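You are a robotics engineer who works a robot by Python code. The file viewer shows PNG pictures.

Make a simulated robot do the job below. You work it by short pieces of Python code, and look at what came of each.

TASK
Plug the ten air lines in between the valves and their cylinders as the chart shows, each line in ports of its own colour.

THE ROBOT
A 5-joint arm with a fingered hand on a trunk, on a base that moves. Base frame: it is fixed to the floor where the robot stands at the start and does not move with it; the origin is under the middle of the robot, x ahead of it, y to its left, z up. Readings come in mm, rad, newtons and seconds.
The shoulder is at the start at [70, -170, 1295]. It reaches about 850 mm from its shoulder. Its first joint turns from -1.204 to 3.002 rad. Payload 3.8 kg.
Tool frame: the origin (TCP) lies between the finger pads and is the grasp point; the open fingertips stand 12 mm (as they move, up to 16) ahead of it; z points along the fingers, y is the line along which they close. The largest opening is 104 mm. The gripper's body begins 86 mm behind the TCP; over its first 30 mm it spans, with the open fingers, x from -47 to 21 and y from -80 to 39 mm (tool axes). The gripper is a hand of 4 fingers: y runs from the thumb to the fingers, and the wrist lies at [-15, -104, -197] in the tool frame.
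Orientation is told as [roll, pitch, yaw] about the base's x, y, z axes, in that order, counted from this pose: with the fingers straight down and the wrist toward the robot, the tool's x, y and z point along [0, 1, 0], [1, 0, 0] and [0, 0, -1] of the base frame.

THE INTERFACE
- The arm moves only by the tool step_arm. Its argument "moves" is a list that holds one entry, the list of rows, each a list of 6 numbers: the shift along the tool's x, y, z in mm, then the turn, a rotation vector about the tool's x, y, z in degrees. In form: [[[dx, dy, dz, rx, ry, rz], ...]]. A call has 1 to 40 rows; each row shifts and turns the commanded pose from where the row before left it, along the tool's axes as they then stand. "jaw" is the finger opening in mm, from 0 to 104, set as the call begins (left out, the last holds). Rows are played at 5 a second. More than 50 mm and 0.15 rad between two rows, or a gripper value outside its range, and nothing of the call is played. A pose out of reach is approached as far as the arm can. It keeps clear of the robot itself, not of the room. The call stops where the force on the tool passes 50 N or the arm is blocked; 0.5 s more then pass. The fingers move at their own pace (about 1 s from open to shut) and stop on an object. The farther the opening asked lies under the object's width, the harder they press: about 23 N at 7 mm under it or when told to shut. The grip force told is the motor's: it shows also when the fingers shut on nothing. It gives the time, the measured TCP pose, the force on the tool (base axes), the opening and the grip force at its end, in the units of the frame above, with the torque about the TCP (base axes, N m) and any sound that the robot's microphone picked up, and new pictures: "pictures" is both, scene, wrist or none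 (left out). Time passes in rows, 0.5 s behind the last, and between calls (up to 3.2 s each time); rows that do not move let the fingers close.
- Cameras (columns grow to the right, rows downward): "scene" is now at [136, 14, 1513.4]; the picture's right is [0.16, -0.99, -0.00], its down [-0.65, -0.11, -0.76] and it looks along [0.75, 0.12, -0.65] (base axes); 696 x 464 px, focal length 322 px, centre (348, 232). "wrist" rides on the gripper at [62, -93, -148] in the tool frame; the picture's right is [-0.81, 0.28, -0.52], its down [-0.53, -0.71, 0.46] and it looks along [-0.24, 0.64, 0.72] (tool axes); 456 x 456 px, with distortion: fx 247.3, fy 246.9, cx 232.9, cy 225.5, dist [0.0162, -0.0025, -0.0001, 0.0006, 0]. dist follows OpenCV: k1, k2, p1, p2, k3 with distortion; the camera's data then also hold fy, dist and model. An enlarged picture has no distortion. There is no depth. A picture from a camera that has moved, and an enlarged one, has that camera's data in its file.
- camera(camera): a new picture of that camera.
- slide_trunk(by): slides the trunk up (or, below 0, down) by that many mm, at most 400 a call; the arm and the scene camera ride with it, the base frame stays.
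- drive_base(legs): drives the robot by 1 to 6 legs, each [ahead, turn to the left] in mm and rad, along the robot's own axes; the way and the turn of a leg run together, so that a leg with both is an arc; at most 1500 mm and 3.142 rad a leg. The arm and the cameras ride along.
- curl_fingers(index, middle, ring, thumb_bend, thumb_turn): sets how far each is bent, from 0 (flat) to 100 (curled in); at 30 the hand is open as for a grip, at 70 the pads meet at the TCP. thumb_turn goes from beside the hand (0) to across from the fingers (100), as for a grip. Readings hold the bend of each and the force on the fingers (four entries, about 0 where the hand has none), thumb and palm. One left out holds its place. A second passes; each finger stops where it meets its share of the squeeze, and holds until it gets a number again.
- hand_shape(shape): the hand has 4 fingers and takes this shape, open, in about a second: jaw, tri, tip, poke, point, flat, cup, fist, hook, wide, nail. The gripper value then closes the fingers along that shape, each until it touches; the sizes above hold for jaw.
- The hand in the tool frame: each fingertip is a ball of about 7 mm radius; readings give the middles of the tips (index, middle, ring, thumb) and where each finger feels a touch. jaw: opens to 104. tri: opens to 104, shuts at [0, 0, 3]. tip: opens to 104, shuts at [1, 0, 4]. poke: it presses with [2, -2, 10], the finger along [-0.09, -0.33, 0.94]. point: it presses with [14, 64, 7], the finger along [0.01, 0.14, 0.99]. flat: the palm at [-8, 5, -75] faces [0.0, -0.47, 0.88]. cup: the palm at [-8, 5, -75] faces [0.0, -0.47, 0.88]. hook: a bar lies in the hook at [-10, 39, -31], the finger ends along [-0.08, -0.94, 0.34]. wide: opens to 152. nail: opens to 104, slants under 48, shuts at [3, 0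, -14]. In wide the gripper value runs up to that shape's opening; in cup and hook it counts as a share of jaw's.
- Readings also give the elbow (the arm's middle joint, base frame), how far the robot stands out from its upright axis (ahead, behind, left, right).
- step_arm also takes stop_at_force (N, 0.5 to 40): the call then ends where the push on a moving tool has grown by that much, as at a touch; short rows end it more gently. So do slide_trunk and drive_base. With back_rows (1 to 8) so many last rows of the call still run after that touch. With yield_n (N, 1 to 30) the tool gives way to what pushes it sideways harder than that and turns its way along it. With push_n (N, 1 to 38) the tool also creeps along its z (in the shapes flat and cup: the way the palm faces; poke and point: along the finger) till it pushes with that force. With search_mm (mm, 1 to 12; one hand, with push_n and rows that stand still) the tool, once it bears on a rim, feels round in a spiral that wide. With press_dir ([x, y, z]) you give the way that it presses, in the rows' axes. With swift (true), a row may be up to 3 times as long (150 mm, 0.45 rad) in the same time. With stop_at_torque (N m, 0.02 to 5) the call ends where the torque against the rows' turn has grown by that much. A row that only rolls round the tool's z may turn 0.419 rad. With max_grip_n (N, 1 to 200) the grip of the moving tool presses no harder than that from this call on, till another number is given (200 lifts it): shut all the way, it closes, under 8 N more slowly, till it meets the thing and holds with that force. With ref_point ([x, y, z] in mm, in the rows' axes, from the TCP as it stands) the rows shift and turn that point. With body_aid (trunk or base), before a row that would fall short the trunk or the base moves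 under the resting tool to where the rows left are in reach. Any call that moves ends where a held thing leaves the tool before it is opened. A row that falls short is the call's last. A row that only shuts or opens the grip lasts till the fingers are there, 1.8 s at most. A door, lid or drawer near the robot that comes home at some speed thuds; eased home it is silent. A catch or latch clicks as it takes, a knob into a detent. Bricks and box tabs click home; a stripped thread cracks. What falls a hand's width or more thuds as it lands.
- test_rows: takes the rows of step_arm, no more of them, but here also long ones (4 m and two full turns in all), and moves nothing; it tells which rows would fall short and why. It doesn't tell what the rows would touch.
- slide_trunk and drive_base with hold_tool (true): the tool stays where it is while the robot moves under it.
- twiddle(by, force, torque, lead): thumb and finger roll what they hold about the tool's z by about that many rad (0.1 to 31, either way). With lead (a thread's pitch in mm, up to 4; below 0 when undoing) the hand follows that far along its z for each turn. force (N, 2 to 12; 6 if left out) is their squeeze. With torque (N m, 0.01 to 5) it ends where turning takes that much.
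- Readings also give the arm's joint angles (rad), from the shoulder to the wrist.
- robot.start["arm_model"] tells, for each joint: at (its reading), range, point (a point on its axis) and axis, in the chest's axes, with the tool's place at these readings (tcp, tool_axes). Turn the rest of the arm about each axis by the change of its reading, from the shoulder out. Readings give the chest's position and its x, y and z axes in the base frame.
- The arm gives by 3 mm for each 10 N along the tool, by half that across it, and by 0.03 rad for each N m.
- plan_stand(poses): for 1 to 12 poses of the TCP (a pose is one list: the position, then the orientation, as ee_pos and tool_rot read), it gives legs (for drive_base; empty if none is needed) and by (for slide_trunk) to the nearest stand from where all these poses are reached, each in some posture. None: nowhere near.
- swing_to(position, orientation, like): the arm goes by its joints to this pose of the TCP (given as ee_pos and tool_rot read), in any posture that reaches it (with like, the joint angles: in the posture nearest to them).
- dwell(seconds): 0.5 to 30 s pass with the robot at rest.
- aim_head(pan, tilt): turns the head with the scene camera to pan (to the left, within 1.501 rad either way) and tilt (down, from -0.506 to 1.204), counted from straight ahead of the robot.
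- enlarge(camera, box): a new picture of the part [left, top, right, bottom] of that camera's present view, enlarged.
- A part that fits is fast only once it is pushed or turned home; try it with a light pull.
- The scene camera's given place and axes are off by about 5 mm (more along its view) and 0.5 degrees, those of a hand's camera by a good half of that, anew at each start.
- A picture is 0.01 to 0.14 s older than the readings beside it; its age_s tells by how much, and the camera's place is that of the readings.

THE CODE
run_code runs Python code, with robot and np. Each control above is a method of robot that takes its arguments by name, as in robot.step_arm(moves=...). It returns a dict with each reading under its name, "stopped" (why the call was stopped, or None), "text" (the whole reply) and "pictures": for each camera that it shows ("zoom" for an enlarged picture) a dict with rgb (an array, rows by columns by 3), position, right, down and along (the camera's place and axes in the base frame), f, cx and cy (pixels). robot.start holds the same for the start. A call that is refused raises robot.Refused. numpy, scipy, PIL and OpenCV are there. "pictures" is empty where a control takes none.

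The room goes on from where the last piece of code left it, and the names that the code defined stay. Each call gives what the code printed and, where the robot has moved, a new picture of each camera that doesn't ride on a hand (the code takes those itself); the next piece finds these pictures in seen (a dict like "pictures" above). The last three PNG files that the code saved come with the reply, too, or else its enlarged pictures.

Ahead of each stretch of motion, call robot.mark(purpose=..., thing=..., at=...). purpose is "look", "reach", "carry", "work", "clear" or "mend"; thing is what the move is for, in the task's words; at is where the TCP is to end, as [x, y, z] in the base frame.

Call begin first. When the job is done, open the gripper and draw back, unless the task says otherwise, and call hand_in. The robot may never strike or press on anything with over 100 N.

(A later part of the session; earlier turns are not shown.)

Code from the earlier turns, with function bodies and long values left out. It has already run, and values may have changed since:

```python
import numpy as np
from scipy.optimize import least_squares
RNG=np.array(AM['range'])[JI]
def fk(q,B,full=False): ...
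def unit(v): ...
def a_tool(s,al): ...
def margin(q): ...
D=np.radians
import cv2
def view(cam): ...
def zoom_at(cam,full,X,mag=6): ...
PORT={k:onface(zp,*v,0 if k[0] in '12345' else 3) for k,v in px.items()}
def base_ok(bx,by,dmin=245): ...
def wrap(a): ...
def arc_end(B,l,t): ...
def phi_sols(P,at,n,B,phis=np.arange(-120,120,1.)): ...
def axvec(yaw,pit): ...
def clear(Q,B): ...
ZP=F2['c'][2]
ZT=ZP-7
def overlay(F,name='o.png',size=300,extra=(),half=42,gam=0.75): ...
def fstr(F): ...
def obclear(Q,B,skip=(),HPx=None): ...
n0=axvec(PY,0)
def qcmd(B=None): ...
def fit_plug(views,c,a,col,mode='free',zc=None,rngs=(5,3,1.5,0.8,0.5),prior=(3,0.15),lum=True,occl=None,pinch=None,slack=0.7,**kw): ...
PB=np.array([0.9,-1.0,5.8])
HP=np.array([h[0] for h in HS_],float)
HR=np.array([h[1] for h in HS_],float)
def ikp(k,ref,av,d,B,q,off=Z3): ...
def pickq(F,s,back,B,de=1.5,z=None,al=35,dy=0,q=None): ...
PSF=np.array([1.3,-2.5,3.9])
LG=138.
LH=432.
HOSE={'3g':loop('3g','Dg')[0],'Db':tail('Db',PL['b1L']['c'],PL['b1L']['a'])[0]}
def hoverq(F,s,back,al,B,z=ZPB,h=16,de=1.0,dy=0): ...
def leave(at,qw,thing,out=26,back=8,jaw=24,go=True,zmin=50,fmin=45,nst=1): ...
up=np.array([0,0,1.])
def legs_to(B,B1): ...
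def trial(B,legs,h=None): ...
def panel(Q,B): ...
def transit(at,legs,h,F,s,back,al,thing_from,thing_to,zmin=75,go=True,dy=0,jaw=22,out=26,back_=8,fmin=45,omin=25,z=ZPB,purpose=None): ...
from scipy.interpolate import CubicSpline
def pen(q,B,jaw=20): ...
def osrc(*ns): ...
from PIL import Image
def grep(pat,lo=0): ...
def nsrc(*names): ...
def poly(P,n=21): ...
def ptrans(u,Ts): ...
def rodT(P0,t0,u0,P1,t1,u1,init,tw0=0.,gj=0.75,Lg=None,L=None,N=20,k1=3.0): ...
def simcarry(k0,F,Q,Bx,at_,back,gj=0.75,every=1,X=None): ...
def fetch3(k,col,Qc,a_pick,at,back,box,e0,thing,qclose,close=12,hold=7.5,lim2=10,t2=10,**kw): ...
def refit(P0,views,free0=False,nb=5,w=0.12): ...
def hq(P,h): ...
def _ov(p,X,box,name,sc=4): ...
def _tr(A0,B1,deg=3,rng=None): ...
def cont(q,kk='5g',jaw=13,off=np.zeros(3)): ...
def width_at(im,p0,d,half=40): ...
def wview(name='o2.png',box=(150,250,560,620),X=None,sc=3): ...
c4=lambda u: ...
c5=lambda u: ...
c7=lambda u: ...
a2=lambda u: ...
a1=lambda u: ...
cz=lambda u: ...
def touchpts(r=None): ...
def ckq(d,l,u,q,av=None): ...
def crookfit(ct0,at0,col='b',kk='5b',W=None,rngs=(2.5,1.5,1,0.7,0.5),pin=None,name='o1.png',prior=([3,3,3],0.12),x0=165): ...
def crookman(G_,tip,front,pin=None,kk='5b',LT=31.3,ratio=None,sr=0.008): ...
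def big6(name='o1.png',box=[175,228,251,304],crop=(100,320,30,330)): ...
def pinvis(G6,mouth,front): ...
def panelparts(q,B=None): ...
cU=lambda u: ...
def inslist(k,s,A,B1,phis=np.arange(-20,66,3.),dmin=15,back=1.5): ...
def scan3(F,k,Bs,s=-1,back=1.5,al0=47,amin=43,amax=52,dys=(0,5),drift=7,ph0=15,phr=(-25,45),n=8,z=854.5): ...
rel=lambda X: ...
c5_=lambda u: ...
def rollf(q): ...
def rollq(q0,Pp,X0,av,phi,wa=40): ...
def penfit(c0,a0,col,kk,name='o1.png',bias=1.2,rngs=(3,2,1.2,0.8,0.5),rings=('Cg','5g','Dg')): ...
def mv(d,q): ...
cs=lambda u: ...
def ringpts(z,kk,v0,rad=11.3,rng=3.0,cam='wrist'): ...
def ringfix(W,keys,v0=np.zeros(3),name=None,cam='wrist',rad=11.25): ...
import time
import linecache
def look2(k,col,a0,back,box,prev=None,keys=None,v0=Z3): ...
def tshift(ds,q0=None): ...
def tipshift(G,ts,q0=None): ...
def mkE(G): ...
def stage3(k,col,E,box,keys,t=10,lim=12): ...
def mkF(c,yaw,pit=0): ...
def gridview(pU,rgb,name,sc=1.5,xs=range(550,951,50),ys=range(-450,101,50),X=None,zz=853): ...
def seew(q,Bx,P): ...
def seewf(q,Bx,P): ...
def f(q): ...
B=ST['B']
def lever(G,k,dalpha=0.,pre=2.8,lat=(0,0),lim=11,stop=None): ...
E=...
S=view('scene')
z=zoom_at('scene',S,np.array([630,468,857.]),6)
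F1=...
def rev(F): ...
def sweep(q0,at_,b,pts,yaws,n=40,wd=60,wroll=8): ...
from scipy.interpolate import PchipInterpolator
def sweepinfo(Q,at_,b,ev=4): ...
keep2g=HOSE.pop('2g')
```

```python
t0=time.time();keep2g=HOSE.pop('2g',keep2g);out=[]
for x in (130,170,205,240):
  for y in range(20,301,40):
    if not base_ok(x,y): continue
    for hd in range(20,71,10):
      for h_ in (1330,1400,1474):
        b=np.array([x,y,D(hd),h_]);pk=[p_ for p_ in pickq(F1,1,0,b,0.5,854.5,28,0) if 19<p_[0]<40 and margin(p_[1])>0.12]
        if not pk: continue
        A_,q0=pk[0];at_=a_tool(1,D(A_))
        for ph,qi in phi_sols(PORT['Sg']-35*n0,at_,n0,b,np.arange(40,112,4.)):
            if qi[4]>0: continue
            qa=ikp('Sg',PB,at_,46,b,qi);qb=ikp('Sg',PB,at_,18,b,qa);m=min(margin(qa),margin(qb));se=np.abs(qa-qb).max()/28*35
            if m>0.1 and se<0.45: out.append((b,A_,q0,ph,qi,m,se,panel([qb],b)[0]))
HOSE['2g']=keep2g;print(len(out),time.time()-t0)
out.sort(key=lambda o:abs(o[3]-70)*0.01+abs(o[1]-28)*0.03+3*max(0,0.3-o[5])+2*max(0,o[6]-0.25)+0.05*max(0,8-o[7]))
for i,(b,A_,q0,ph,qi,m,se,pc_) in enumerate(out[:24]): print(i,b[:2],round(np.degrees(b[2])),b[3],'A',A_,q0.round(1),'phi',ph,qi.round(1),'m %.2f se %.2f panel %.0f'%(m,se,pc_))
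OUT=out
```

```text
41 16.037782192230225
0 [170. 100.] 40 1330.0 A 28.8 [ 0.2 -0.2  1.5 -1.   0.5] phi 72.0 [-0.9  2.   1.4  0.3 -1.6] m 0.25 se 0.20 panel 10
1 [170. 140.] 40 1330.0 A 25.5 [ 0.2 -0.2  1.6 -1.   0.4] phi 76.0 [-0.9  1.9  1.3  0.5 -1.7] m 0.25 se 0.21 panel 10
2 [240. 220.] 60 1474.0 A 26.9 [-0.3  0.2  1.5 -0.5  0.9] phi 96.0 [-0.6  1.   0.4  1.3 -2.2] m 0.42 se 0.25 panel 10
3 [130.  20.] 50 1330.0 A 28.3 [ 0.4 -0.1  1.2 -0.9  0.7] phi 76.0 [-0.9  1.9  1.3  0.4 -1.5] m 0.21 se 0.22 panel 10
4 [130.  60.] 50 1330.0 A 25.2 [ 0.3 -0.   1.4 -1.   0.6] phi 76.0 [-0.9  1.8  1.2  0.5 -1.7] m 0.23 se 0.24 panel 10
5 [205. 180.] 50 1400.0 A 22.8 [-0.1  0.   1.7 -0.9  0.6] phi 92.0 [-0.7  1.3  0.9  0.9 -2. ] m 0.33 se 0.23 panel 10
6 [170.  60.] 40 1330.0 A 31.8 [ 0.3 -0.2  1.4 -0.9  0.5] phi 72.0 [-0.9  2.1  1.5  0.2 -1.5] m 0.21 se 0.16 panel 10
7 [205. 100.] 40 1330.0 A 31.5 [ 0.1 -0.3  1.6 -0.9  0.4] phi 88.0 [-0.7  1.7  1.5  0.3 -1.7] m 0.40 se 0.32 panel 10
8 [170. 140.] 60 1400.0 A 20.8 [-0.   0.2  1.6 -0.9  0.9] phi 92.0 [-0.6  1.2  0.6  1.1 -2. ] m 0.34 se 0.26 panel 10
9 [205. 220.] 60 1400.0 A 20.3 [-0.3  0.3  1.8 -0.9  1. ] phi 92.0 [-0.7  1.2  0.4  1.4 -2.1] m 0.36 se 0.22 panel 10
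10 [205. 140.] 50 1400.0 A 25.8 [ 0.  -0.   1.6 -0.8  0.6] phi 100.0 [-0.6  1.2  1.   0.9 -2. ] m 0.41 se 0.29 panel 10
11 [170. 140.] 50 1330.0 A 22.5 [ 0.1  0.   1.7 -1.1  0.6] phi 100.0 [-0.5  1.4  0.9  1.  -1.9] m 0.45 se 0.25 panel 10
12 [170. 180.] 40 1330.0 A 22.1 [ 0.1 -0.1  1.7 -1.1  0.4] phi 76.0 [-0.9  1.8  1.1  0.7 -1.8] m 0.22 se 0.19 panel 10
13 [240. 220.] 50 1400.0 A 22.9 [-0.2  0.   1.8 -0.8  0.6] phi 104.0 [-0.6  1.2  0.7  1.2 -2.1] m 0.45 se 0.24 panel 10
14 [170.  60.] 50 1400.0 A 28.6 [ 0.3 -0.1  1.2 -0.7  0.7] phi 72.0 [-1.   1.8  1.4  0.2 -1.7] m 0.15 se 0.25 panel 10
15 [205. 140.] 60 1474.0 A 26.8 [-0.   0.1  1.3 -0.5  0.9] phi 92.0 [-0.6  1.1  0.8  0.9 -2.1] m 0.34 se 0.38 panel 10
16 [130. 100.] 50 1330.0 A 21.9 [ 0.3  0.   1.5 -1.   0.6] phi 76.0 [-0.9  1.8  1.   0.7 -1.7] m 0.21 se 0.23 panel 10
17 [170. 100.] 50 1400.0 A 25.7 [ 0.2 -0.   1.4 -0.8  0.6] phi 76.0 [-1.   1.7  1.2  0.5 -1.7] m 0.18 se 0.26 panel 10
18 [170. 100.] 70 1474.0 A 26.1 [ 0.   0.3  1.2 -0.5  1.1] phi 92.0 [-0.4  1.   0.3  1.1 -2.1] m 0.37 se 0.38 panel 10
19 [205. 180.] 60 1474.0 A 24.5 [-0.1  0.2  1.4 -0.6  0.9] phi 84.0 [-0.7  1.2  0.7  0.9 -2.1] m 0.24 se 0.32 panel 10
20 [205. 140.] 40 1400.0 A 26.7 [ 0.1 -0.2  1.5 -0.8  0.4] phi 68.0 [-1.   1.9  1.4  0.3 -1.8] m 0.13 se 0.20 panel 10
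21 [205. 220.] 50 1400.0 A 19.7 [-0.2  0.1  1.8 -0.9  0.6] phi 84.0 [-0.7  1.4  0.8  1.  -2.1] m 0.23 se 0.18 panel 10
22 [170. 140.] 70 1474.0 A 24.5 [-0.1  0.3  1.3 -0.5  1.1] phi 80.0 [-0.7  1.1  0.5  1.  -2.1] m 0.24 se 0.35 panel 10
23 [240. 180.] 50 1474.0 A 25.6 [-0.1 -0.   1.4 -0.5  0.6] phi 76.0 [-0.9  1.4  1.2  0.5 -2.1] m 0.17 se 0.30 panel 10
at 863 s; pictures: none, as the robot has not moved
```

```python
def sweep2(q0,qe,at_,b,pts,yaws,pits,n=26,wp=0.35,wd=25,zc=14):
    p,R=fk(q0,b);pe,Re=fk(qe,b);P=np.r_[[p+R@PB],np.array(pts,float),[pe+Re@PB]];t=np.r_[0,np.cumsum(np.linalg.norm(np.diff(P,axis=0),axis=1)**0.85)];t/=t[-1];tt=np.linspace(0,1,n)
    X=CubicSpline(t,P,bc_type='natural')(tt);a0=R@at_;a1=Re@at_;Y=PchipInterpolator(t,np.r_[np.degrees(np.arctan2(a0[1],a0[0])),yaws,360+np.degrees(np.arctan2(a1[1],a1[0]))])(tt);Pi=PchipInterpolator(t,np.r_[0,pits,np.degrees(np.arcsin(a1[2]))])(tt)
    A_=np.array([axvec(D(y),D(p_)) for y,p_ in zip(Y,Pi)]);Q=[q0]
    for i in range(1,n):
        qp=Q[-1];u=tt[i];ql=q0+(qe-q0)*u
        def f(q):
            p,R=fk(q,b);return np.r_[(p+R@PB-X[i])*wp*2,(R@at_-A_[i])*wd*2,(q-qp)*14,(q-ql)*(2+25*u**3),np.clip(0.12-(q-RNG[:,0]),0,None)*600,np.clip(0.12-(RNG[:,1]-q),0,None)*600]
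        Q.append(least_squares(f,qp).x)
    Q=np.array(Q);Q+=tt[:,None]**6*(qe-Q[-1]);W_=1+3*np.exp(-(tt/0.06)**2)+3*np.exp(-((1-tt)/0.08)**2)
    def one(q,i):
        p,R=fk(q,b);zmin=((p+HP@R.T)[:,2]-HR).min()-ZT
        return np.r_[(p+R@PB-X[i])*wp*W_[i]*[1,1,1.6],(R@at_-A_[i])*wd*W_[i],3*max(0,min(zc,X[i][2]-860)-zmin),np.clip(0.13-(q-RNG[:,0]),0,None)*600,np.clip(0.13-(RNG[:,1]-q),0,None)*600]
    def F_(x):
        Qx=np.r_[[q0],x.reshape(-1,5),[qe]];return np.r_[np.concatenate([one(Qx[i],i) for i in range(1,n-1)]),(np.diff(Qx,axis=0)*22).ravel(),(np.diff(Qx,2,axis=0)*130).ravel()]
    from scipy.sparse import lil_matrix
    m=17*(n-2)+5*(n-1)+5*(n-2);Sp=lil_matrix((m,5*(n-2)),dtype=int)
    for i in range(n-2): Sp[17*i:17*i+17,5*i:5*i+5]=1
    o=17*(n-2)
    for i in range(n-1):
        for j in (i-1,i):
            if 0<=j<n-2:
                for c_ in range(5): Sp[o+5*i+c_,5*j+c_]=1
    o+=5*(n-1)
    for i in range(n-2):
        for j in (i-1,i,i+1):
            if 0<=j<n-2:
                for c_ in range(5): Sp[o+5*i+c_,5*j+c_]=1
    s_=least_squares(F_,Q[1:-1].ravel(),jac_sparsity=Sp,max_nfev=40);return np.r_[[q0],s_.x.reshape(-1,5),[qe]],s_.cost
PTS=[(612,440,874),(565,330,882),(548,200,888),(570,85,905),(635,15,945),(740,5,1000),(840,40,1038)];YAWS=[118,140,176,218,262,312,350];PITS=[2,4,6,12,18,16,6]
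keep2g=HOSE.pop('2g');RS={}
for i in (0,1,2,5,7,10):
    b,A_,q0,ph,qi,*_=OUT[i];at_=a_tool(1,D(A_));qe=ikp('Sg',PB,at_,44,b,qi);t0=time.time();Q,cost=sweep2(q0,qe,at_,b,PTS,YAWS,PITS);RS[i]=Q
    print(i,'cost %.0f'%cost,'path %.1f rad'%np.abs(np.diff(Q,axis=0)).max(1).sum(),'elbow %.0f'%clear(Q,b)[2].min(),round(time.time()-t0))
    if i in (0,10): sweepinfo(Q,at_,b,2)
HOSE['2g']=keep2g
```

```text
0 cost 3315 path 4.9 rad elbow 139 2
   [629 468 855] yaw  112 pitch   0 roll  -0 [ 0.22 -0.21  1.5  -0.95  0.46] table -4 elbow 162 {}
   [603 425 879] yaw  118 pitch  -6 roll  -5 [ 0.18 -0.21  1.71 -1.26  0.34] table 21 elbow 158 {}
   [574 365 883] yaw  128 pitch -14 roll -12 [ 0.13 -0.18  1.87 -1.54  0.17] table 22 elbow 152 {}
   [552 298 882] yaw  144 pitch -21 roll -18 [ 0.07 -0.13  1.99 -1.75 -0.07] table 20 elbow 146 {}
   [543 231 884] yaw  163 pitch -28 roll -22 [-0.01 -0.07  2.12 -1.86 -0.38] table 21 elbow 141 {}
   [548 164 887] yaw  189 pitch -36 roll -27 [-0.12  0.02  2.25 -1.88 -0.76] table 22 elbow 139 {}
   [567  95 896] yaw  223 pitch -36 roll -38 [-0.24  0.16  2.34 -1.88 -1.16] table 28 elbow 147 {}
   [605  39 917] yaw  254 pitch -25 roll -54 [-0.31  0.34  2.38 -1.88 -1.55] table 45 elbow 166 {}
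   [655   1 946] yaw  277 pitch  -9 roll -67 [-0.37  0.55  2.38 -1.84 -1.87] table 66 elbow 200 {}
   [709  -6 982] yaw  297 pitch   4 roll -71 [-0.45  0.79  2.38 -1.66 -2.05] table 96 elbow 253 {}
   [ 768   15 1010] yaw  315 pitch  13 roll -71 [-0.54  1.07  2.3  -1.32 -2.07] table 117 elbow 326 {}
   [ 836   50 1027] yaw  333 pitch  15 roll -72 [-0.6   1.36  2.07 -0.79 -1.96] table 128 elbow 406 {}
   [ 894   62 1040] yaw  354 pitch   8 roll -78 [-0.7   1.68  1.68 -0.04 -1.78] table 147 elbow 488 {}
   [ 912   55 1048] yaw    4 pitch   0 roll -77 [-0.81  1.86  1.44  0.35 -1.68] table 160 elbow 525 {}
1 cost 4888 path 5.0 rad elbow 139 3
2 cost 6782 path 4.3 rad elbow 295 2
5 cost 7248 path 4.8 rad elbow 209 4
7 cost 4967 path 5.0 rad elbow 141 2
10 cost 7902 path 4.6 rad elbow 209 4
   [629 468 855] yaw  112 pitch   0 roll  -1 [ 0.01 -0.03  1.56 -0.81  0.64] table -4 elbow 211 {}
   [604 424 879] yaw  115 pitch   3 roll  15 [-0.25 -0.03  1.76 -0.5   0.54] table 17 elbow 214 {}
   [578 360 883] yaw  117 pitch   2 roll  24 [-0.47  0.03  1.84 -0.21  0.52] table 18 elbow 234 {}
   [561 290 884] yaw  122 pitch   1 roll  30 [-0.65  0.17  1.84  0.06  0.56] table 17 elbow 266 {}
   [552 220 889] yaw  132 pitch  -2 roll  34 [-0.8   0.39  1.8   0.32  0.63] table 22 elbow 310 {}
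   [552 151 897] yaw  146 pitch  -8 roll  35 [-0.92  0.66  1.73  0.56  0.63] table 30 elbow 363 {}
   [567  90 907] yaw  161 pitch -19 roll  35 [-1.01  0.88  1.61  0.81  0.47] table 40 elbow 409 {}
   [609  49 923] yaw  173 pitch -43 roll  32 [-1.03  1.01  1.45  1.07  0.05] table 56 elbow 431 {}
   [660  13 945] yaw  163 pitch -81 roll   9 [-1.02  1.07  1.27  1.26 -0.63] table 82 elbow 440 {}
   [717  -2 976] yaw   16 pitch -54 roll -27 [-0.93  1.06  1.09  1.35 -1.37] table 92 elbow 427 {}
   [ 773   12 1007] yaw   14 pitch -18 roll -55 [-0.74  1.03  0.95  1.36 -1.9 ] table 92 elbow 402 {}
   [ 828   35 1031] yaw   11 pitch  -1 roll -64 [-0.6   1.06  0.9   1.27 -2.1 ] table 110 elbow 395 {}
   [ 884   51 1044] yaw    7 pitch   1 roll -72 [-0.57  1.15  0.95  1.06 -2.06] table 130 elbow 417 {}
   [ 912   55 1048] yaw    4 pitch   0 roll -77 [-0.6   1.22  1.    0.92 -2.  ] table 140 elbow 436 {}
at 863 s; pictures: none, as the robot has not moved
```

```python
src=''.join(linecache.cache[sweep2.__code__.co_filename][2]).split("PTS=[")[0].replace("(q-ql)*(2+25*u**3)","(q-ql)*(0.3+25*u**5),(q[3]-(-1.7))*(12*(u<0.55))");exec(src)
keep2g=HOSE.pop('2g');RS={}
for i in (0,2,5,10,14,15,17,19,20,23):
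    b,A_,q0,ph,qi,*_=OUT[i];at_=a_tool(1,D(A_));qe=ikp('Sg',PB,at_,44,b,qi);Q,cost=sweep2(q0,qe,at_,b,PTS,YAWS,PITS);RS[i]=Q
    pt_=[np.degrees(np.arcsin((fk(q,b)[1]@at_)[2])) for q in Q];print(i,b[:2],round(np.degrees(b[2])),b[3],'A',A_,'phi',ph,'cost %.0f'%cost,'path %.1f rad'%np.abs(np.diff(Q,axis=0)).max(1).sum(),'elbow %.0f'%clear(Q,b)[2].min(),'pitch %.0f..%.0f'%(min(pt_),max(pt_)),'m %.2f se %.2f'%OUT[i][5:7])
HOSE['2g']=keep2g
b,A_,q0,ph,qi,*_=OUT[0];at_=a_tool(1,D(A_));Xs=simcarry('2g',F1,RS[0],b,at_,0,0.75)
```

```text
0 [170. 100.] 40 1330.0 A 28.8 phi 72.0 cost 3315 path 4.9 rad elbow 139 pitch -37..15 m 0.25 se 0.20
2 [240. 220.] 60 1474.0 A 26.9 phi 96.0 cost 8947 path 5.7 rad elbow 295 pitch -31..14 m 0.42 se 0.25
5 [205. 180.] 50 1400.0 A 22.8 phi 92.0 cost 9225 path 5.3 rad elbow 209 pitch -25..14 m 0.33 se 0.23
10 [205. 140.] 50 1400.0 A 25.8 phi 100.0 cost 8087 path 5.3 rad elbow 209 pitch -25..7 m 0.41 se 0.29
14 [170.  60.] 50 1400.0 A 28.6 phi 72.0 cost 2679 path 4.9 rad elbow 211 pitch -25..14 m 0.15 se 0.25
15 [205. 140.] 60 1474.0 A 26.8 phi 92.0 cost 6104 path 5.4 rad elbow 286 pitch -29..6 m 0.34 se 0.38
17 [170. 100.] 50 1400.0 A 25.7 phi 76.0 cost 4378 path 5.1 rad elbow 211 pitch -25..20 m 0.18 se 0.26
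19 [205. 180.] 60 1474.0 A 24.5 phi 84.0 cost 6796 path 5.3 rad elbow 288 pitch -30..12 m 0.24 se 0.32
20 [205. 140.] 40 1400.0 A 26.7 phi 68.0 cost 2224 path 4.8 rad elbow 209 pitch -21..15 m 0.13 se 0.20
23 [240. 180.] 50 1474.0 A 25.6 phi 76.0 cost 4623 path 5.0 rad elbow 283 pitch -21..5 m 0.17 se 0.30
    pivot [0, 3, 5, 6, 8, 9, 10, 12, 13, 14, 14, 15, 14, 12, 3, 3, 3, 3, 3, 2, 1, 0, -2, -2, -2, 1]
    roll  [0, 0, 0, 0, 0, 0, 0, 0, 0, 0, 1, 1, 1, 1, -3, -3, -3, -3, -3, -4, -4, -5, -5, -5, -5, -5]
    yaw   [-1, 0, 0, 1, 2, 2, 3, 4, 5, 6, 8, 8, 8, 7, -9, -8, -7, -7, -7, -6, -6, -6, -6, -6, -6, -7]
    twist [4, 5, 6, 7, 7, 7, 5, 2, -3, -11, -21, -27, -31, -30, 85, 90, 96, 105, 115, 127, 138, 151, 162, 169, 170, 170]
at 863 s; pictures: none, as the robot has not moved
```

```python
nsrc('rodT');X2=poly(HOSE['2g'],21);print(np.linalg.norm(np.diff(X2,axis=0),axis=1).sum(),X2[[0,1,2,3,4,-1]].round(),(F1['c']-23*F1['a']).round())
```

```text
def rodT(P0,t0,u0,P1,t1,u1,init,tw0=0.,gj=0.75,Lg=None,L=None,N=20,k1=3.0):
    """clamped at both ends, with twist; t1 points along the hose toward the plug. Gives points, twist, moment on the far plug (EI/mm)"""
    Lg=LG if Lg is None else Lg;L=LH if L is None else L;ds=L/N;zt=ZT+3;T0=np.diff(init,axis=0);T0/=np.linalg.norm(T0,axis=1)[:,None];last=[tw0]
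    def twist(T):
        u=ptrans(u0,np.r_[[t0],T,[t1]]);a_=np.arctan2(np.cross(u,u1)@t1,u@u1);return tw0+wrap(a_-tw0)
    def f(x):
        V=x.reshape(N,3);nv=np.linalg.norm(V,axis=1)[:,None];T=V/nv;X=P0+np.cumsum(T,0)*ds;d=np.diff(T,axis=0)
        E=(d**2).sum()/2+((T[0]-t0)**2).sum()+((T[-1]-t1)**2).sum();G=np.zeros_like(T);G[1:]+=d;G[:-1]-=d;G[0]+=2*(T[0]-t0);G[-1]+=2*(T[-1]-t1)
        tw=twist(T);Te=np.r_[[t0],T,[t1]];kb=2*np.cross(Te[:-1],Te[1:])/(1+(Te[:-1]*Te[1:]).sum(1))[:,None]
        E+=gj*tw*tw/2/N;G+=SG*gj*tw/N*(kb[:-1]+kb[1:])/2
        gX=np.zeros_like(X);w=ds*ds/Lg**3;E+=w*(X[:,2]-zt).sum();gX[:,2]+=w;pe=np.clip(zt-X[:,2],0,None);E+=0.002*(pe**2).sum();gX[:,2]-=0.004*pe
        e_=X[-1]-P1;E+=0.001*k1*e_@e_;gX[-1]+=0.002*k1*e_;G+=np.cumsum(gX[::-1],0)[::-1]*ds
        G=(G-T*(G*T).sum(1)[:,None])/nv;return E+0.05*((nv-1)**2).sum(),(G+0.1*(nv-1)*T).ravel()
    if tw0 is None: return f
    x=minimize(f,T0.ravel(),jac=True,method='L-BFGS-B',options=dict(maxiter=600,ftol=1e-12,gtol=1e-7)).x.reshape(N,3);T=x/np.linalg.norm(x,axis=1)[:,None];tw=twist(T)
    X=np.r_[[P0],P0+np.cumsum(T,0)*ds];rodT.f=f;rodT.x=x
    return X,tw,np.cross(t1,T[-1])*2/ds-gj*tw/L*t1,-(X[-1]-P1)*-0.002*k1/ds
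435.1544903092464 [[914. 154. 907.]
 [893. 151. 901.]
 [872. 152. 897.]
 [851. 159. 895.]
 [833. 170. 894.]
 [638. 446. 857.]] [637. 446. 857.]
at 863 s; pictures: none, as the robot has not moved
```

```python
print(LH,LG)
def roots(hd):
    return (np.array([872,152,897.]),axvec(D(hd),D(-5)),LH-43) if hd<180 else (PORT['2g']-36*n0,-n0,LH)
def simk(poses,hd=150,gj=0.75,back=0,pr=True):
    """poses: (plug centre, axis, up-vector carried with the plug, pinch axis)"""
    P0,t0,L=roots(hd);X=poly(X2[2:] if hd<180 else X2,21);T=np.diff(X,axis=0);T/=np.linalg.norm(T,axis=1)[:,None];u0=ptrans(poses[0][2],np.r_[[poses[0][1]],T[::-1],[t0]]);tw=0;o=[];Xs=[]
    for c,a_,u_,y in poses:
        X,tw,M,Fe=rodT(P0,t0,u0,c-23*a_,a_,u_,X,tw,gj,L=L);Mp=M+np.cross(-(23-back)*a_,-Fe);o.append((Mp@y,Mp@a_,Mp@np.cross(a_,y),np.degrees(tw)/1000,np.linalg.norm(Fe)*100));Xs.append(X)
    o=np.array(o)*1000
    if pr:
        for nm,c_ in zip(('pivot','roll ','rigid','twist'),o.T): print('   ',nm,c_.round().astype(int).tolist())
    return Xs,o
def qposes(Q,b,at_,back=0):
    p,R=fk(Q[0],b);a_=R@at_;ut=R.T@unit(up-a_*a_[2]);return [(p+R@(PB+back*at_),R@at_,R@ut,R[:,1]) for p,R in (fk(q,b) for q in Q)]
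for i in (0,14,20):
    b,A_,q0,ph,qi,*_=OUT[i];at_=a_tool(1,D(A_));print(i);Xs,o=simk(qposes(RS[i],b,at_),150)
import matplotlib;matplotlib.use('Agg');import matplotlib.pyplot as plt
def plotX(Xs,name='o1.png',ev=2):
    fig,ax=plt.subplots(1,2,figsize=(13,6.5))
    for kk,P in HOSE.items():
        if kk!='2g': c_='b' if kk[1]=='b' else 'g';ax[0].plot(-P[:,1],P[:,0],c_,lw=2,alpha=.5);ax[1].plot(-P[:,1],P[:,2],c_,lw=2,alpha=.5)
    for j,X in enumerate(Xs):
        if j%ev==0 or j==len(Xs)-1: c_=plt.cm.autumn(j/len(Xs));ax[0].plot(-X[:,1],X[:,0],color=c_);ax[1].plot(-X[:,1],X[:,2],color=c_);ax[0].text(-X[-1,1],X[-1,0],str(j))
    ax[0].set_aspect('equal');ax[1].set_aspect('equal');plt.tight_layout();plt.savefig(name,dpi=90);plt.close()
plotX(Xs)
```

```text
432.0 138.0
0
    pivot [0, 4, 6, 7, 9, 10, 11, 12, 12, 12, 12, 10, 2, 3, 4, 4, 4, 4, 4, 3, 2, 1, -1, -1, 1, 4]
    roll  [0, 0, 0, 0, 0, 0, 1, 1, 1, 2, 2, 2, -2, -3, -3, -3, -3, -3, -4, -4, -4, -5, -5, -6, -6, -6]
    rigid [-1, 0, 2, 3, 4, 5, 6, 7, 8, 9, 10, 9, -10, -9, -8, -7, -6, -6, -6, -5, -5, -5, -5, -5, -5, -6]
    twist [2, 2, 0, -3, -7, -12, -19, -28, -39, -51, -64, -67, 74, 79, 83, 88, 93, 101, 111, 122, 133, 145, 156, 164, 168, 170]
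14
    pivot [0, 4, 6, 8, 10, 11, 12, 13, 13, 14, 14, 13, 10, 2, 3, 4, 4, 5, 5, 5, 4, 3, 1, 1, 1, 4]
    roll  [0, 0, 0, 0, 0, 0, 0, 1, 1, 1, 2, 2, 2, -2, -2, -3, -3, -3, -4, -4, -4, -5, -5, -5, -5, -6]
    rigid [-1, 0, 1, 2, 3, 4, 5, 6, 7, 9, 10, 12, 12, -9, -8, -7, -6, -5, -5, -5, -5, -5, -5, -5, -5, -5]
    twist [2, 2, 0, -2, -5, -9, -13, -19, -26, -34, -46, -60, -71, 70, 74, 79, 87, 96, 106, 116, 126, 137, 146, 154, 161, 167]
20
    pivot [0, 4, 6, 8, 9, 10, 12, 13, 13, 14, 14, 13, 11, 2, 3, 4, 4, 5, 5, 4, 4, 2, 1, 1, 2, 5]
    roll  [0, 0, 0, 0, 0, 0, 0, 0, 1, 1, 1, 2, 2, -2, -2, -2, -3, -3, -3, -4, -4, -4, -5, -5, -5, -5]
    rigid [-1, 0, 2, 3, 4, 5, 6, 7, 8, 10, 11, 13, 13, -9, -8, -6, -6, -5, -5, -5, -5, -5, -5, -5, -5, -5]
    twist [2, 3, 3, 2, 0, -3, -7, -12, -20, -31, -42, -56, -70, 64, 68, 74, 82, 91, 101, 112, 122, 133, 144, 152, 158, 163]
Traceback (most recent call last):
  File "code694", line 17, in <module>
    import matplotlib;matplotlib.use('Agg');import matplotlib.pyplot as plt
    ^^^^^^^^^^^^^^^^^
ModuleNotFoundError: No module named 'matplotlib'
at 863 s; pictures: none, as the robot has not moved
```

```python
def plotX(Xs,name='o1.png',ev=2):
    im=np.full((620,1400,3),255,np.uint8);f1=lambda P:np.c_[520-P[:,1],990-P[:,0]].astype(np.int32);f2=lambda P:np.c_[1260-P[:,1],1300-P[:,2]].astype(np.int32)
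    for kk,P in HOSE.items():
        if kk!='2g': c_=(150,150,255) if kk[1]=='b' else (150,220,150);cv2.polylines(im,[f1(P),f2(P)],False,c_,3,cv2.LINE_AA)
    for j,X in enumerate(Xs):
        if j%ev==0 or j==len(Xs)-1: c_=(255,int(200*j/len(Xs)),0);cv2.polylines(im,[f1(X),f2(X)],False,c_,1,cv2.LINE_AA);cv2.putText(im,str(j),tuple(int(x) for x in f1(X)[-1]),0,0.4,(0,0,0));cv2.putText(im,str(j),tuple(int(x) for x in f2(X)[-1]),0,0.4,(0,0,0))
    Image.fromarray(im).save(name)
plotX(Xs,'o1.png')
PTS=[(608,452,872),(525,335,884),(482,180,895),(505,30,915),(595,-55,955),(720,-45,1005),(840,25,1040)];YAWS=[120,152,192,232,272,316,350];PITS=[2,4,6,10,16,16,6]
keep2g=HOSE.pop('2g')
for i in (20,14):
    b,A_,q0,ph,qi,*_=OUT[i];at_=a_tool(1,D(A_));qe=ikp('Sg',PB,at_,44,b,qi);Q,cost=sweep2(q0,qe,at_,b,PTS,YAWS,PITS,wp=0.5);RS[i]=Q;print(i,round(cost));Xs,o=simk(qposes(Q,b,at_),150)
    if i==20: sweepinfo(Q,at_,b,2);plotX(Xs,'o2.png')
HOSE['2g']=keep2g
```

```text
20 2830
    pivot [0, 3, 5, 7, 8, 9, 7, 6, 5, 6, 6, 7, 8, 9, 9, 9, 9, 9, 8, 7, 6, 4, 2, 1, 1, 5]
    roll  [0, 0, 0, 0, 0, 0, -1, -1, -1, -1, -1, -1, -1, -2, -2, -2, -2, -2, -3, -3, -3, -4, -4, -5, -5, -5]
    rigid [-1, -1, -1, -1, -1, 0, -6, -6, -5, -4, -3, -1, 0, 2, 2, 3, 3, 2, 1, 0, -2, -3, -4, -4, -5, -5]
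    twist [2, 3, 5, 8, 10, 12, 24, 29, 31, 34, 36, 39, 42, 47, 52, 57, 63, 71, 79, 89, 100, 112, 124, 137, 150, 163]
   [629 468 855] yaw  112 pitch   0 roll  -1 [ 0.07 -0.2   1.45 -0.78  0.42] table -4 elbow 220 {}
   [585 429 881] yaw  125 pitch  -8 roll  -8 [ 0.02 -0.23  1.69 -1.18  0.19] table 22 elbow 220 {}
   [537 360 884] yaw  143 pitch -14 roll -19 [-0.04 -0.22  1.84 -1.51 -0.08] table 22 elbow 218 {}
   [501 282 886] yaw  164 pitch -16 roll -28 [-0.13 -0.18  1.96 -1.74 -0.39] table 21 elbow 215 {}
   [483 205 892] yaw  184 pitch -17 roll -33 [-0.25 -0.12  2.1  -1.86 -0.71] table 26 elbow 216 {}
   [481 124 898] yaw  206 pitch -18 roll -38 [-0.4  -0.01  2.24 -1.88 -1.04] table 31 elbow 226 {}
   [498  45 910] yaw  231 pitch -14 roll -45 [-0.54  0.15  2.32 -1.88 -1.36] table 41 elbow 247 {}
   [540 -21 930] yaw  255 pitch  -4 roll -51 [-0.63  0.36  2.34 -1.88 -1.66] table 60 elbow 275 {}
   [603 -58 958] yaw  278 pitch   7 roll -51 [-0.68  0.59  2.34 -1.84 -1.92] table 88 elbow 312 {}
   [675 -59 989] yaw  298 pitch  15 roll -50 [-0.71  0.83  2.32 -1.71 -2.11] table 118 elbow 356 {}
   [ 745  -32 1016] yaw  316 pitch  19 roll -50 [-0.74  1.06  2.27 -1.48 -2.17] table 137 elbow 408 {}
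   [ 817   14 1032] yaw  331 pitch  20 roll -55 [-0.78  1.32  2.13 -1.07 -2.09] table 147 elbow 469 {}
   [ 892   54 1038] yaw  350 pitch  11 roll -66 [-0.84  1.61  1.75 -0.27 -1.93] table 154 elbow 538 {}
   [ 912   55 1048] yaw    4 pitch   0 roll -69 [-0.93  1.8   1.46  0.26 -1.83] table 166 elbow 573 {}
14 3356
    pivot [0, 4, 6, 7, 9, 9, 7, 6, 6, 6, 7, 8, 9, 10, 11, 11, 10, 10, 9, 8, 6, 5, 3, 1, 1, 4]
    roll  [0, 0, 0, 0, 0, 0, -1, -1, -1, -1, -1, -1, -1, -2, -2, -2, -2, -3, -3, -3, -4, -4, -4, -5, -5, -6]
    rigid [-1, -1, -1, -1, -1, -4, -6, -6, -5, -4, -3, -1, 0, 1, 1, 2, 2, 1, 0, -1, -2, -3, -4, -4, -5, -5]
    twist [2, 1, 2, 4, 8, 14, 26, 32, 34, 36, 37, 40, 43, 48, 54, 61, 69, 77, 86, 95, 106, 117, 128, 140, 153, 167]
at 863 s; pictures: o1.png, o2.png
```

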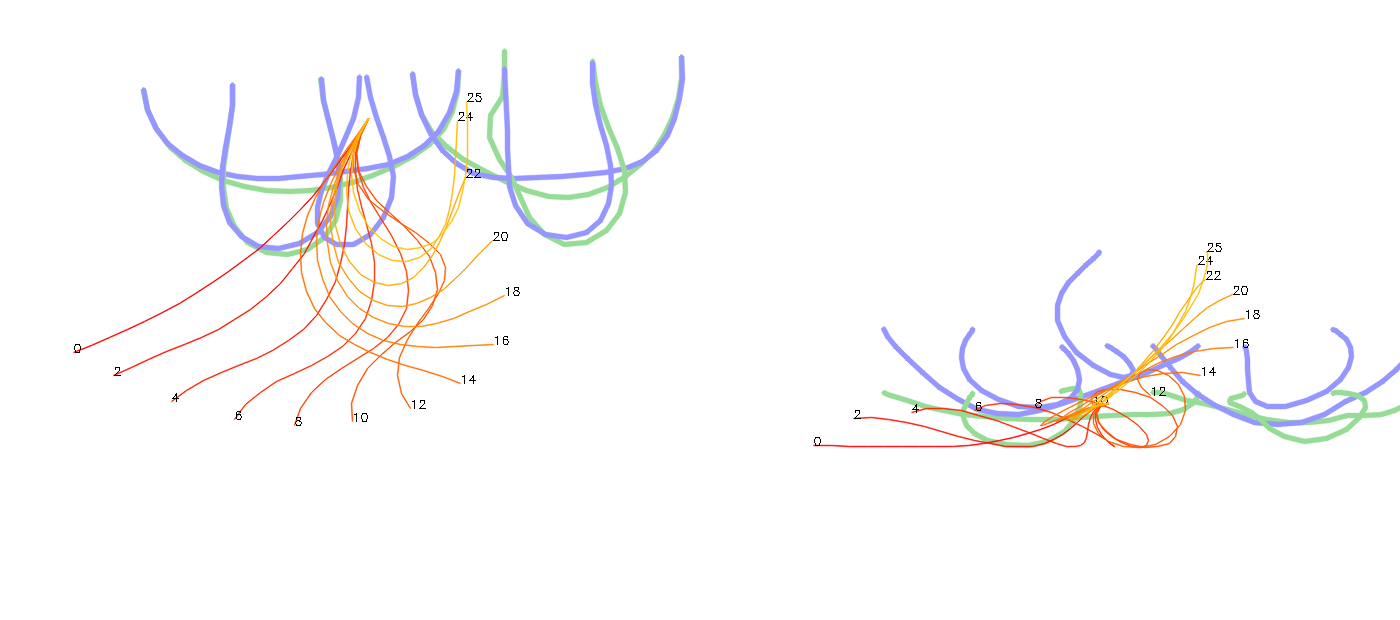

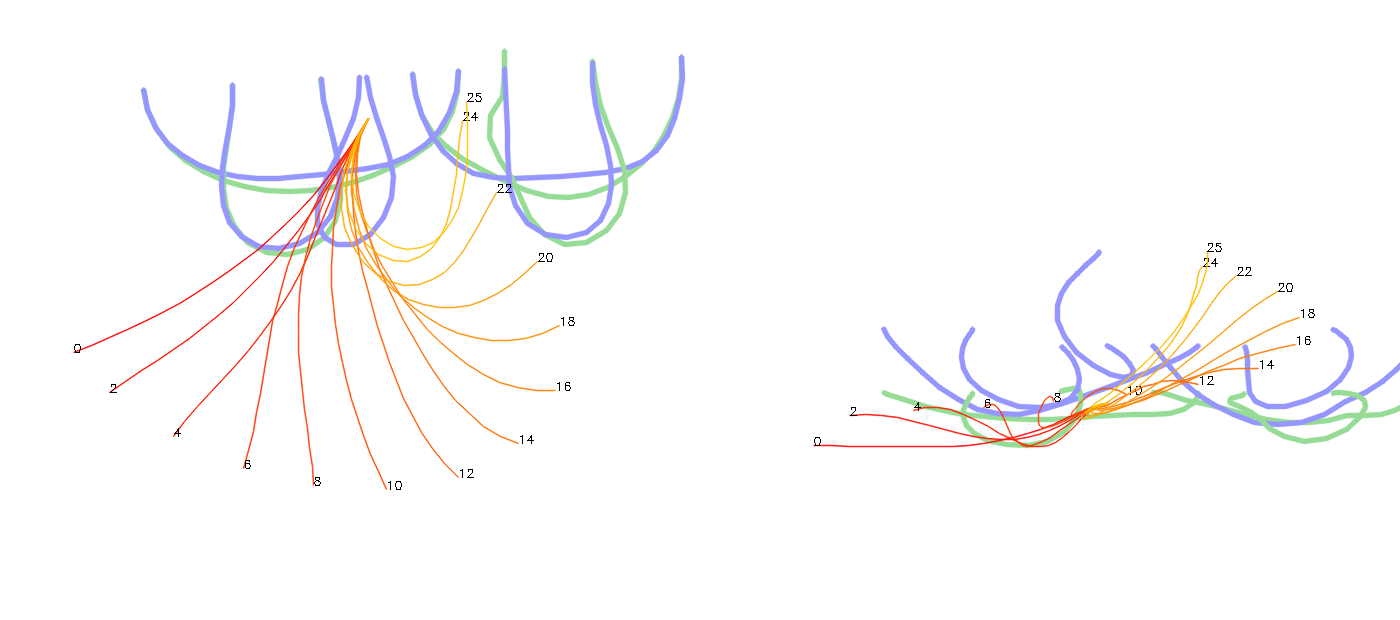

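```python
t0=time.time();keep2g=HOSE.pop('2g');out=[]
for x in (170,190,210,230):
  for y in range(60,221,30):
    if not base_ok(x,y): continue
    for hd in range(32,53,4):
      for h_ in (1360,1400,1440):
        b=np.array([x,y,D(hd),h_]);pk=[p_ for p_ in pickq(F1,1,0,b,0.5,854.5,28,0) if 23<p_[0]<38 and margin(p_[1])>0.12]
        if not pk: continue
        A_,q0=pk[0];at_=a_tool(1,D(A_))
        for ph,qi in phi_sols(PORT['Sg']-35*n0,at_,n0,b,np.arange(56,96,3.)):
            if qi[4]>0: continue
            qa=ikp('Sg',PB,at_,46,b,qi);qb=ikp('Sg',PB,at_,20,b,qa);m=min(margin(qa),margin(qb));se=np.abs(qa-qb).max()/26*35
            if m>0.17 and se<0.33: out.append((b,A_,q0,ph,qi,m,se,panel([qb],b)[0]))
print(len(out),time.time()-t0);OUT=[]
for o1 in out:
    b,A_,q0,ph,qi,m,se,pc_=o1
    if time.time()-t0>100: break
    if b[3]==1360 and len(out)>40 and int(b[0])%40!=10: continue
    at_=a_tool(1,D(A_));qe=ikp('Sg',PB,at_,44,b,qi);Q,cost=sweep2(q0,qe,at_,b,PTS,YAWS,PITS,wp=0.5,n=16);OUT.append(o1+(cost,Q))
HOSE['2g']=keep2g;OUT.sort(key=lambda o:o[8]/2000+3*max(0,0.28-o[5])+2*max(0,o[6]-0.22)+0.02*abs(o[1]-29))
for i,(b,A_,q0,ph,qi,m,se,pc_,cost,Q) in enumerate(OUT[:14]):
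    at_=a_tool(1,D(A_));pt_=[np.degrees(np.arcsin((fk(q,b)[1]@at_)[2])) for q in Q];print(i,b[:2],round(np.degrees(b[2])),b[3],'A',A_,'m0 %.2f'%margin(q0),'phi',ph,qi.round(1),'m %.2f se %.2f panel %.0f cost %.0f pitch %.0f'%(m,se,pc_,cost,min(pt_)))
```

```text
41 13.11961841583252
0 [230.  60.] 44 1400.0 A 34.0 m0 0.16 phi 71.0 [-1.   1.9  1.7 -0.1 -1.6] m 0.20 se 0.27 panel 12 cost 2584 pitch -24
1 [230. 120.] 40 1400.0 A 29.8 m0 0.15 phi 71.0 [-0.9  1.8  1.6  0.1 -1.8] m 0.21 se 0.26 panel 12 cost 3267 pitch -20
2 [210.  90.] 44 1400.0 A 30.4 m0 0.21 phi 71.0 [-0.9  1.8  1.5  0.1 -1.7] m 0.20 se 0.27 panel 12 cost 3220 pitch -24
3 [170.  60.] 44 1360.0 A 30.3 m0 0.23 phi 71.0 [-0.9  2.   1.4  0.2 -1.6] m 0.19 se 0.19 panel 12 cost 3444 pitch -32
4 [190.  60.] 48 1400.0 A 30.7 m0 0.28 phi 71.0 [-0.9  1.8  1.5  0.1 -1.7] m 0.19 se 0.28 panel 12 cost 3282 pitch -26
5 [210.  90.] 40 1360.0 A 31.8 m0 0.13 phi 74.0 [-0.8  1.9  1.6  0.1 -1.7] m 0.28 se 0.26 panel 12 cost 4663 pitch -29
6 [170.  90.] 44 1360.0 A 28.0 m0 0.26 phi 74.0 [-0.9  1.9  1.4  0.3 -1.7] m 0.22 se 0.22 panel 12 cost 4775 pitch -30
7 [210. 150.] 36 1360.0 A 27.7 m0 0.12 phi 74.0 [-0.9  1.9  1.5  0.3 -1.8] m 0.24 se 0.21 panel 12 cost 5220 pitch -25
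8 [230. 150.] 40 1400.0 A 27.5 m0 0.17 phi 77.0 [-0.9  1.7  1.5  0.3 -1.9] m 0.24 se 0.26 panel 12 cost 5270 pitch -20
9 [210. 120.] 44 1400.0 A 28.2 m0 0.24 phi 77.0 [-0.9  1.7  1.4  0.3 -1.8] m 0.24 se 0.28 panel 12 cost 5354 pitch -23
10 [190.  90.] 48 1400.0 A 28.5 m0 0.30 phi 77.0 [-0.9  1.7  1.4  0.3 -1.8] m 0.24 se 0.31 panel 12 cost 5430 pitch -25
11 [170.  60.] 52 1400.0 A 28.3 m0 0.37 phi 77.0 [-1.   1.7  1.3  0.3 -1.7] m 0.22 se 0.32 panel 12 cost 5441 pitch -27
12 [170.  60.] 48 1360.0 A 29.4 m0 0.30 phi 80.0 [-0.8  1.7  1.4  0.3 -1.7] m 0.30 se 0.31 panel 12 cost 5988 pitch -32
13 [210. 120.] 40 1360.0 A 29.5 m0 0.16 phi 80.0 [-0.8  1.7  1.5  0.3 -1.8] m 0.32 se 0.28 panel 12 cost 6410 pitch -27
at 863 s; pictures: none, as the robot has not moved
```

```python
nsrc('referr','falign','fpress','fpull');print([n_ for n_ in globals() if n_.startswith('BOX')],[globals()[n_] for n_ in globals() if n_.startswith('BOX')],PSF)
B1=np.array([210,105,D(44),1400.]);legs,_=legs_to(B,B1);print(legs,inslist('Sg',-1,45,B1,np.arange(-60,40,1.)))
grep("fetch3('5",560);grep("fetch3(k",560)
```

```text
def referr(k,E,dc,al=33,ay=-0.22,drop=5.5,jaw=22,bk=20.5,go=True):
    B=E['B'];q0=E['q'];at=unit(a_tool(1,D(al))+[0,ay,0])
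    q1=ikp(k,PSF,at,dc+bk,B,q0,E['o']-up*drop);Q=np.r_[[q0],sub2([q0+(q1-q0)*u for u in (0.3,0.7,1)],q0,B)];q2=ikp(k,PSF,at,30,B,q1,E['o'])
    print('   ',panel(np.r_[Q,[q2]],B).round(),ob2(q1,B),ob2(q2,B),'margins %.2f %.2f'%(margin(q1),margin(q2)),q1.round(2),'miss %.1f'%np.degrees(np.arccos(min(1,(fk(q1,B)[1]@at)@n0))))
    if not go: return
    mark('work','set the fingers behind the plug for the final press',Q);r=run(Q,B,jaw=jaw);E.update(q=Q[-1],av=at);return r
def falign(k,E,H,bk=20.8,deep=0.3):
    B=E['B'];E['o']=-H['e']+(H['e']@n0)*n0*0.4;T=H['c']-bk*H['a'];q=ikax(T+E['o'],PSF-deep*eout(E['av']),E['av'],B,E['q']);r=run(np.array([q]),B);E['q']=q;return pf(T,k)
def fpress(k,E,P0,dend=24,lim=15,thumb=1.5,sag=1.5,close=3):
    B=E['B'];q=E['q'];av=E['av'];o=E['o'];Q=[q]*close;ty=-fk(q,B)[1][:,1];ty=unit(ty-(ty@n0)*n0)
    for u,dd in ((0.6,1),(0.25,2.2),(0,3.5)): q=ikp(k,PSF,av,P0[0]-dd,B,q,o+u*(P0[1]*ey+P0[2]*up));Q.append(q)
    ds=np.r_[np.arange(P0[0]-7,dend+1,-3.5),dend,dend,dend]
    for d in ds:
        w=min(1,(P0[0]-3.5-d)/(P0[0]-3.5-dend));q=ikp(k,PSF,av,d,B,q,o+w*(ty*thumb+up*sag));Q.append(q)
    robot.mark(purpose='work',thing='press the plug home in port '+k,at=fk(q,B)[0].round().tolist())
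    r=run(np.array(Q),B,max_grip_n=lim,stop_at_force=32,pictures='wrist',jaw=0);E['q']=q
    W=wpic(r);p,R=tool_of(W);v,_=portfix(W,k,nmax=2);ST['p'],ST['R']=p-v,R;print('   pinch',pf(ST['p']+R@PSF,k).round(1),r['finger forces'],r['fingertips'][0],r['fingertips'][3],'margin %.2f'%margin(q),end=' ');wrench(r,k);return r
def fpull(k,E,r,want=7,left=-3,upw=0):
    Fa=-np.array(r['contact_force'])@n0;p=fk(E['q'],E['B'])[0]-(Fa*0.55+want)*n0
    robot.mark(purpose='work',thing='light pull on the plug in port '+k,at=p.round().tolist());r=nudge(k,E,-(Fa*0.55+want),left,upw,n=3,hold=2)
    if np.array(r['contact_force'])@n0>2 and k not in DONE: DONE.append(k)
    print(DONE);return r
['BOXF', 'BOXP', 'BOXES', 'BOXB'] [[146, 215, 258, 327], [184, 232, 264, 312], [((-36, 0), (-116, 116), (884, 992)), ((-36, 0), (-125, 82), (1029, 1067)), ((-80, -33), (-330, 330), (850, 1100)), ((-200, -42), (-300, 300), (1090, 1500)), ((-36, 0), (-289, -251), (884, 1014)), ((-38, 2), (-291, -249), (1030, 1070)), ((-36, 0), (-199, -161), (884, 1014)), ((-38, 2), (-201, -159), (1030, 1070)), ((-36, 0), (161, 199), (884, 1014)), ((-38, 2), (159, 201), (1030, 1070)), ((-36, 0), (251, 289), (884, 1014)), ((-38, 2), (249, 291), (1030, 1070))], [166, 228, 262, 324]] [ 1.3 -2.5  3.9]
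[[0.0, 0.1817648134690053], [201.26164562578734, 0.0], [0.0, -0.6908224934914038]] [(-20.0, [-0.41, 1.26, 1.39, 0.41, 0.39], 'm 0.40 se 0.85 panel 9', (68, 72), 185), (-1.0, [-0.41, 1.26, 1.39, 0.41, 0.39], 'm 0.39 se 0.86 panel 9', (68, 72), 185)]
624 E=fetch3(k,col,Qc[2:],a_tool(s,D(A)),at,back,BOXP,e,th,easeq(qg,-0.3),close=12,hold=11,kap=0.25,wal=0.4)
at 863 s; pictures: none, as the robot has not moved
```

```python
def portq(b,A_,ph0=74):
    at_=a_tool(1,D(A_));so=[x for x in phi_sols(PORT['Sg']-35*n0,at_,n0,b,np.arange(50,110,1.5)) if x[1][4]<0]
    if not so: return None
    ph,qi=min(so,key=lambda x:abs(x[0]-ph0));qa=ikp('Sg',PB,at_,46,b,qi);qb=ikp('Sg',PB,at_,17,b,qa);return ph,qi,min(margin(qa),margin(qb)),np.abs(qa-qb).max()/29*35,panel([qb],b)[0]
for x,y,hd in ((222,100,43),(220,110,43),(215,105,44)):
    b=np.array([x,y,D(hd),1400.]);A_,q0=pickq(F1,1,0,b,0.5,854.5,28,0)[0];print((x,y,hd),A_,round(margin(q0),2),legs_to(B,b)[0])
    for da in (-12,-6,0,5): o1=portq(b,A_+da);print('    ',da,None if o1 is None else (o1[0],o1[1].round(1),np.round(o1[2:],2)))
B1=np.array([220,105,D(43),1400.]);d_=B1[:2]-B[:2];t_=2*wrap(np.arctan2(d_[1],d_[0])-B[2]);legs=[[float(np.linalg.norm(d_)/np.sinc(t_/2/np.pi)),float(t_)],[0.,float(B1[2]-B[2]-t_)]];print(legs,trial(B,legs,1400))
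at=E['av'].copy();k='Sg';col='g';s=1;th='green line V2–SLIDE, cylinder end'
transit(at,legs,1400,F1,1,0,29,'blue line V5–C',th,go=False,jaw=21,z=854.5)
```

```text
(222, 100, 43) 30.6 0.19 [[0.0, 0.11868278797239551], [198.02840705312963, 0.0], [0.0, -0.6451937605147372]]
     -12 (np.float64(69.5), array([-1. ,  1.9,  1.4,  0.4, -1.8]), array([0.14, 0.2 , 8.7 ]))
     -6 (np.float64(71.0), array([-0.9,  1.8,  1.5,  0.2, -1.8]), array([0.19, 0.24, 8.73]))
     0 (np.float64(74.0), array([-0.9,  1.7,  1.6,  0.1, -1.8]), array([0.22, 0.3 , 8.77]))
     5 (np.float64(74.0), array([-0.9,  1.7,  1.6, -0. , -1.8]), array([0.24, 0.4 , 8.8 ]))
(220, 110, 43) 29.7 0.2 [[0.0, 0.136565724918424], [207.56023222187818, 0.0], [0.0, -0.6630766974607657]]
     -12 (np.float64(69.5), array([-1. ,  1.8,  1.4,  0.4, -1.9]), array([0.14, 0.2 , 8.7 ]))
     -6 (np.float64(72.5), array([-0.9,  1.8,  1.5,  0.3, -1.8]), array([0.19, 0.23, 8.73]))
     0 (np.float64(75.5), array([-0.9,  1.7,  1.5,  0.2, -1.8]), array([0.23, 0.3 , 8.76]))
     5 (np.float64(77.0), array([-0.8,  1.7,  1.6,  0.1, -1.8]), array([0.26, 0.4 , 8.79]))
(215, 105, 44) 29.7 0.22 [[0.0, 0.15715061340390601], [201.8817723322242, 0.0], [0.0, -0.6662082934263045]]
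     -12 (np.float64(69.5), array([-1. ,  1.8,  1.4,  0.4, -1.8]), array([0.13, 0.2 , 8.7 ]))
     -6 (np.float64(72.5), array([-0.9,  1.8,  1.4,  0.3, -1.8]), array([0.19, 0.24, 8.73]))
     0 (np.float64(75.5), array([-0.9,  1.7,  1.5,  0.2, -1.8]), array([0.24, 0.3 , 8.76]))
     5 (np.float64(78.5), array([-0.9,  1.6,  1.5,  0.1, -1.8]), array([0.27, 0.41, 8.79]))
[[203.21933576398138, 0.2654037427148257], [0.0, -0.7919147152571674]] [ 220.    105.      0.75 1400.  ]
waypoint [-0.6   0.88  2.   -0.48  0.24] [[665.0, 165.0, 1014.0], [616.0, 477.0, 1014.0], [764.0, 92.0, 941.0]] min table/face/hose 75 170 25
rows 15 
 table [107, 110, 116, 127, 137, 130, 127, 128, 129, 132, 136, 140, 143, 146, 147] 
 face [11, 12, 14, 18, 32, 57, 81, 107, 133, 160, 187, 215, 242, 259, 267] 
 plugs [-2, -2, 0, 10, 26, 33, 29, 45, 59, 68, 68, 64, 71, 84, 90] 
 elbow 426.0 every row is in reach
at 863 s; pictures: scene
```

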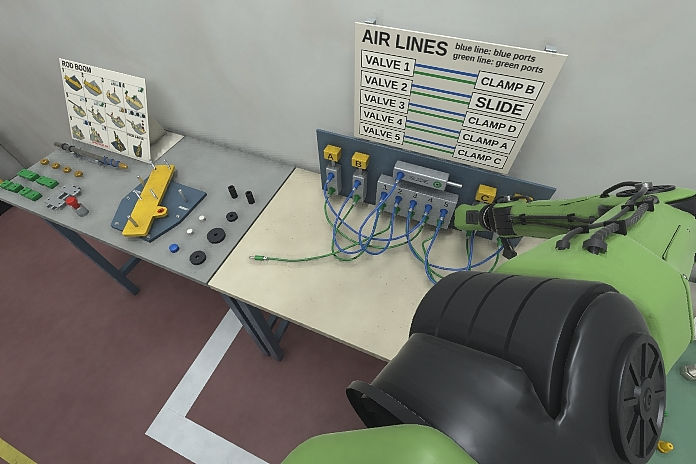

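```python
qhv,A_=hoverq(F1,1,0,29,B1,de=0.5,z=854.5);qa=qcmd();x=B.copy();Bs=[B.copy()]
for l,t in legs:
    Bs+=[arc_end(x,l*u,t*u) for u in np.linspace(0.1,1,10)];x=Bs[-1].copy()
Bs.append(B1)
def f(q): return np.r_[(q-qa)*25,(q-qhv)*60,(fk(q,B1)[0]-[650,300,940])*[1.5,0.5,2],np.clip(0.15-(q-RNG[:,0]),0,None)*2000,np.clip(0.15-(RNG[:,1]-q),0,None)*2000]
qw=least_squares(f,(qa+qhv)/2).x;print(qa.round(2),qw.round(2),qhv.round(2))
print([(fk(qw,b)[0].round().astype(int).tolist(),int(clear([qw],b)[0][0]),int(obclear([qw],b).min()),int(clear([qw],b)[2][0])) for b in Bs[::3]+[B1]])
Q=leave(at,qw,'blue line V5–C',jaw=21,go=False);print([pen(q,B,21) for q in Q])
```

```text
[-0.78  1.2   1.21 -0.09  0.26] [-0.29 -0.02  1.97 -0.62  0.47] [ 0.08 -0.21  1.47 -0.77  0.49]
[([452, 312, 1010], 142, 267, 288), ([434, 390, 1010], 142, 303, 288), ([410, 467, 1010], 142, 332, 288), ([379, 542, 1010], 142, 369, 288), ([439, 538, 1010], 142, 338, 288), ([535, 474, 1010], 142, 259, 288), ([613, 389, 1010], 142, 170, 288), ([653, 324, 938], 69, 80, 216), ([653, 324, 938], 69, 80, 216)]
rows 21 
 table [107, 110, 117, 128, 136, 131, 126, 124, 123, 123, 122, 122, 123, 124, 125, 128, 130, 134, 138, 141, 143] 
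 face [11, 12, 14, 18, 36, 63, 90, 116, 141, 167, 194, 221, 248, 274, 297, 321, 345, 369, 394, 411, 420] 
 plugs [-2, -2, 1, 11, 26, 36, 31, 44, 58, 59, 56, 55, 69, 97, 122, 149, 178, 209, 236, 254, 264] 
 elbow 289.0 every row is in reach
[{'5b': 10, 'pl': 1}, {'5b': 10, 'pl': 1}, {'5b': 11, 'pl': 3}, {}, {}, {}, {}, {}, {}, {}, {}, {}, {}, {}, {}, {}, {}, {}, {}, {}, {}]
at 863 s; pictures: scene
```

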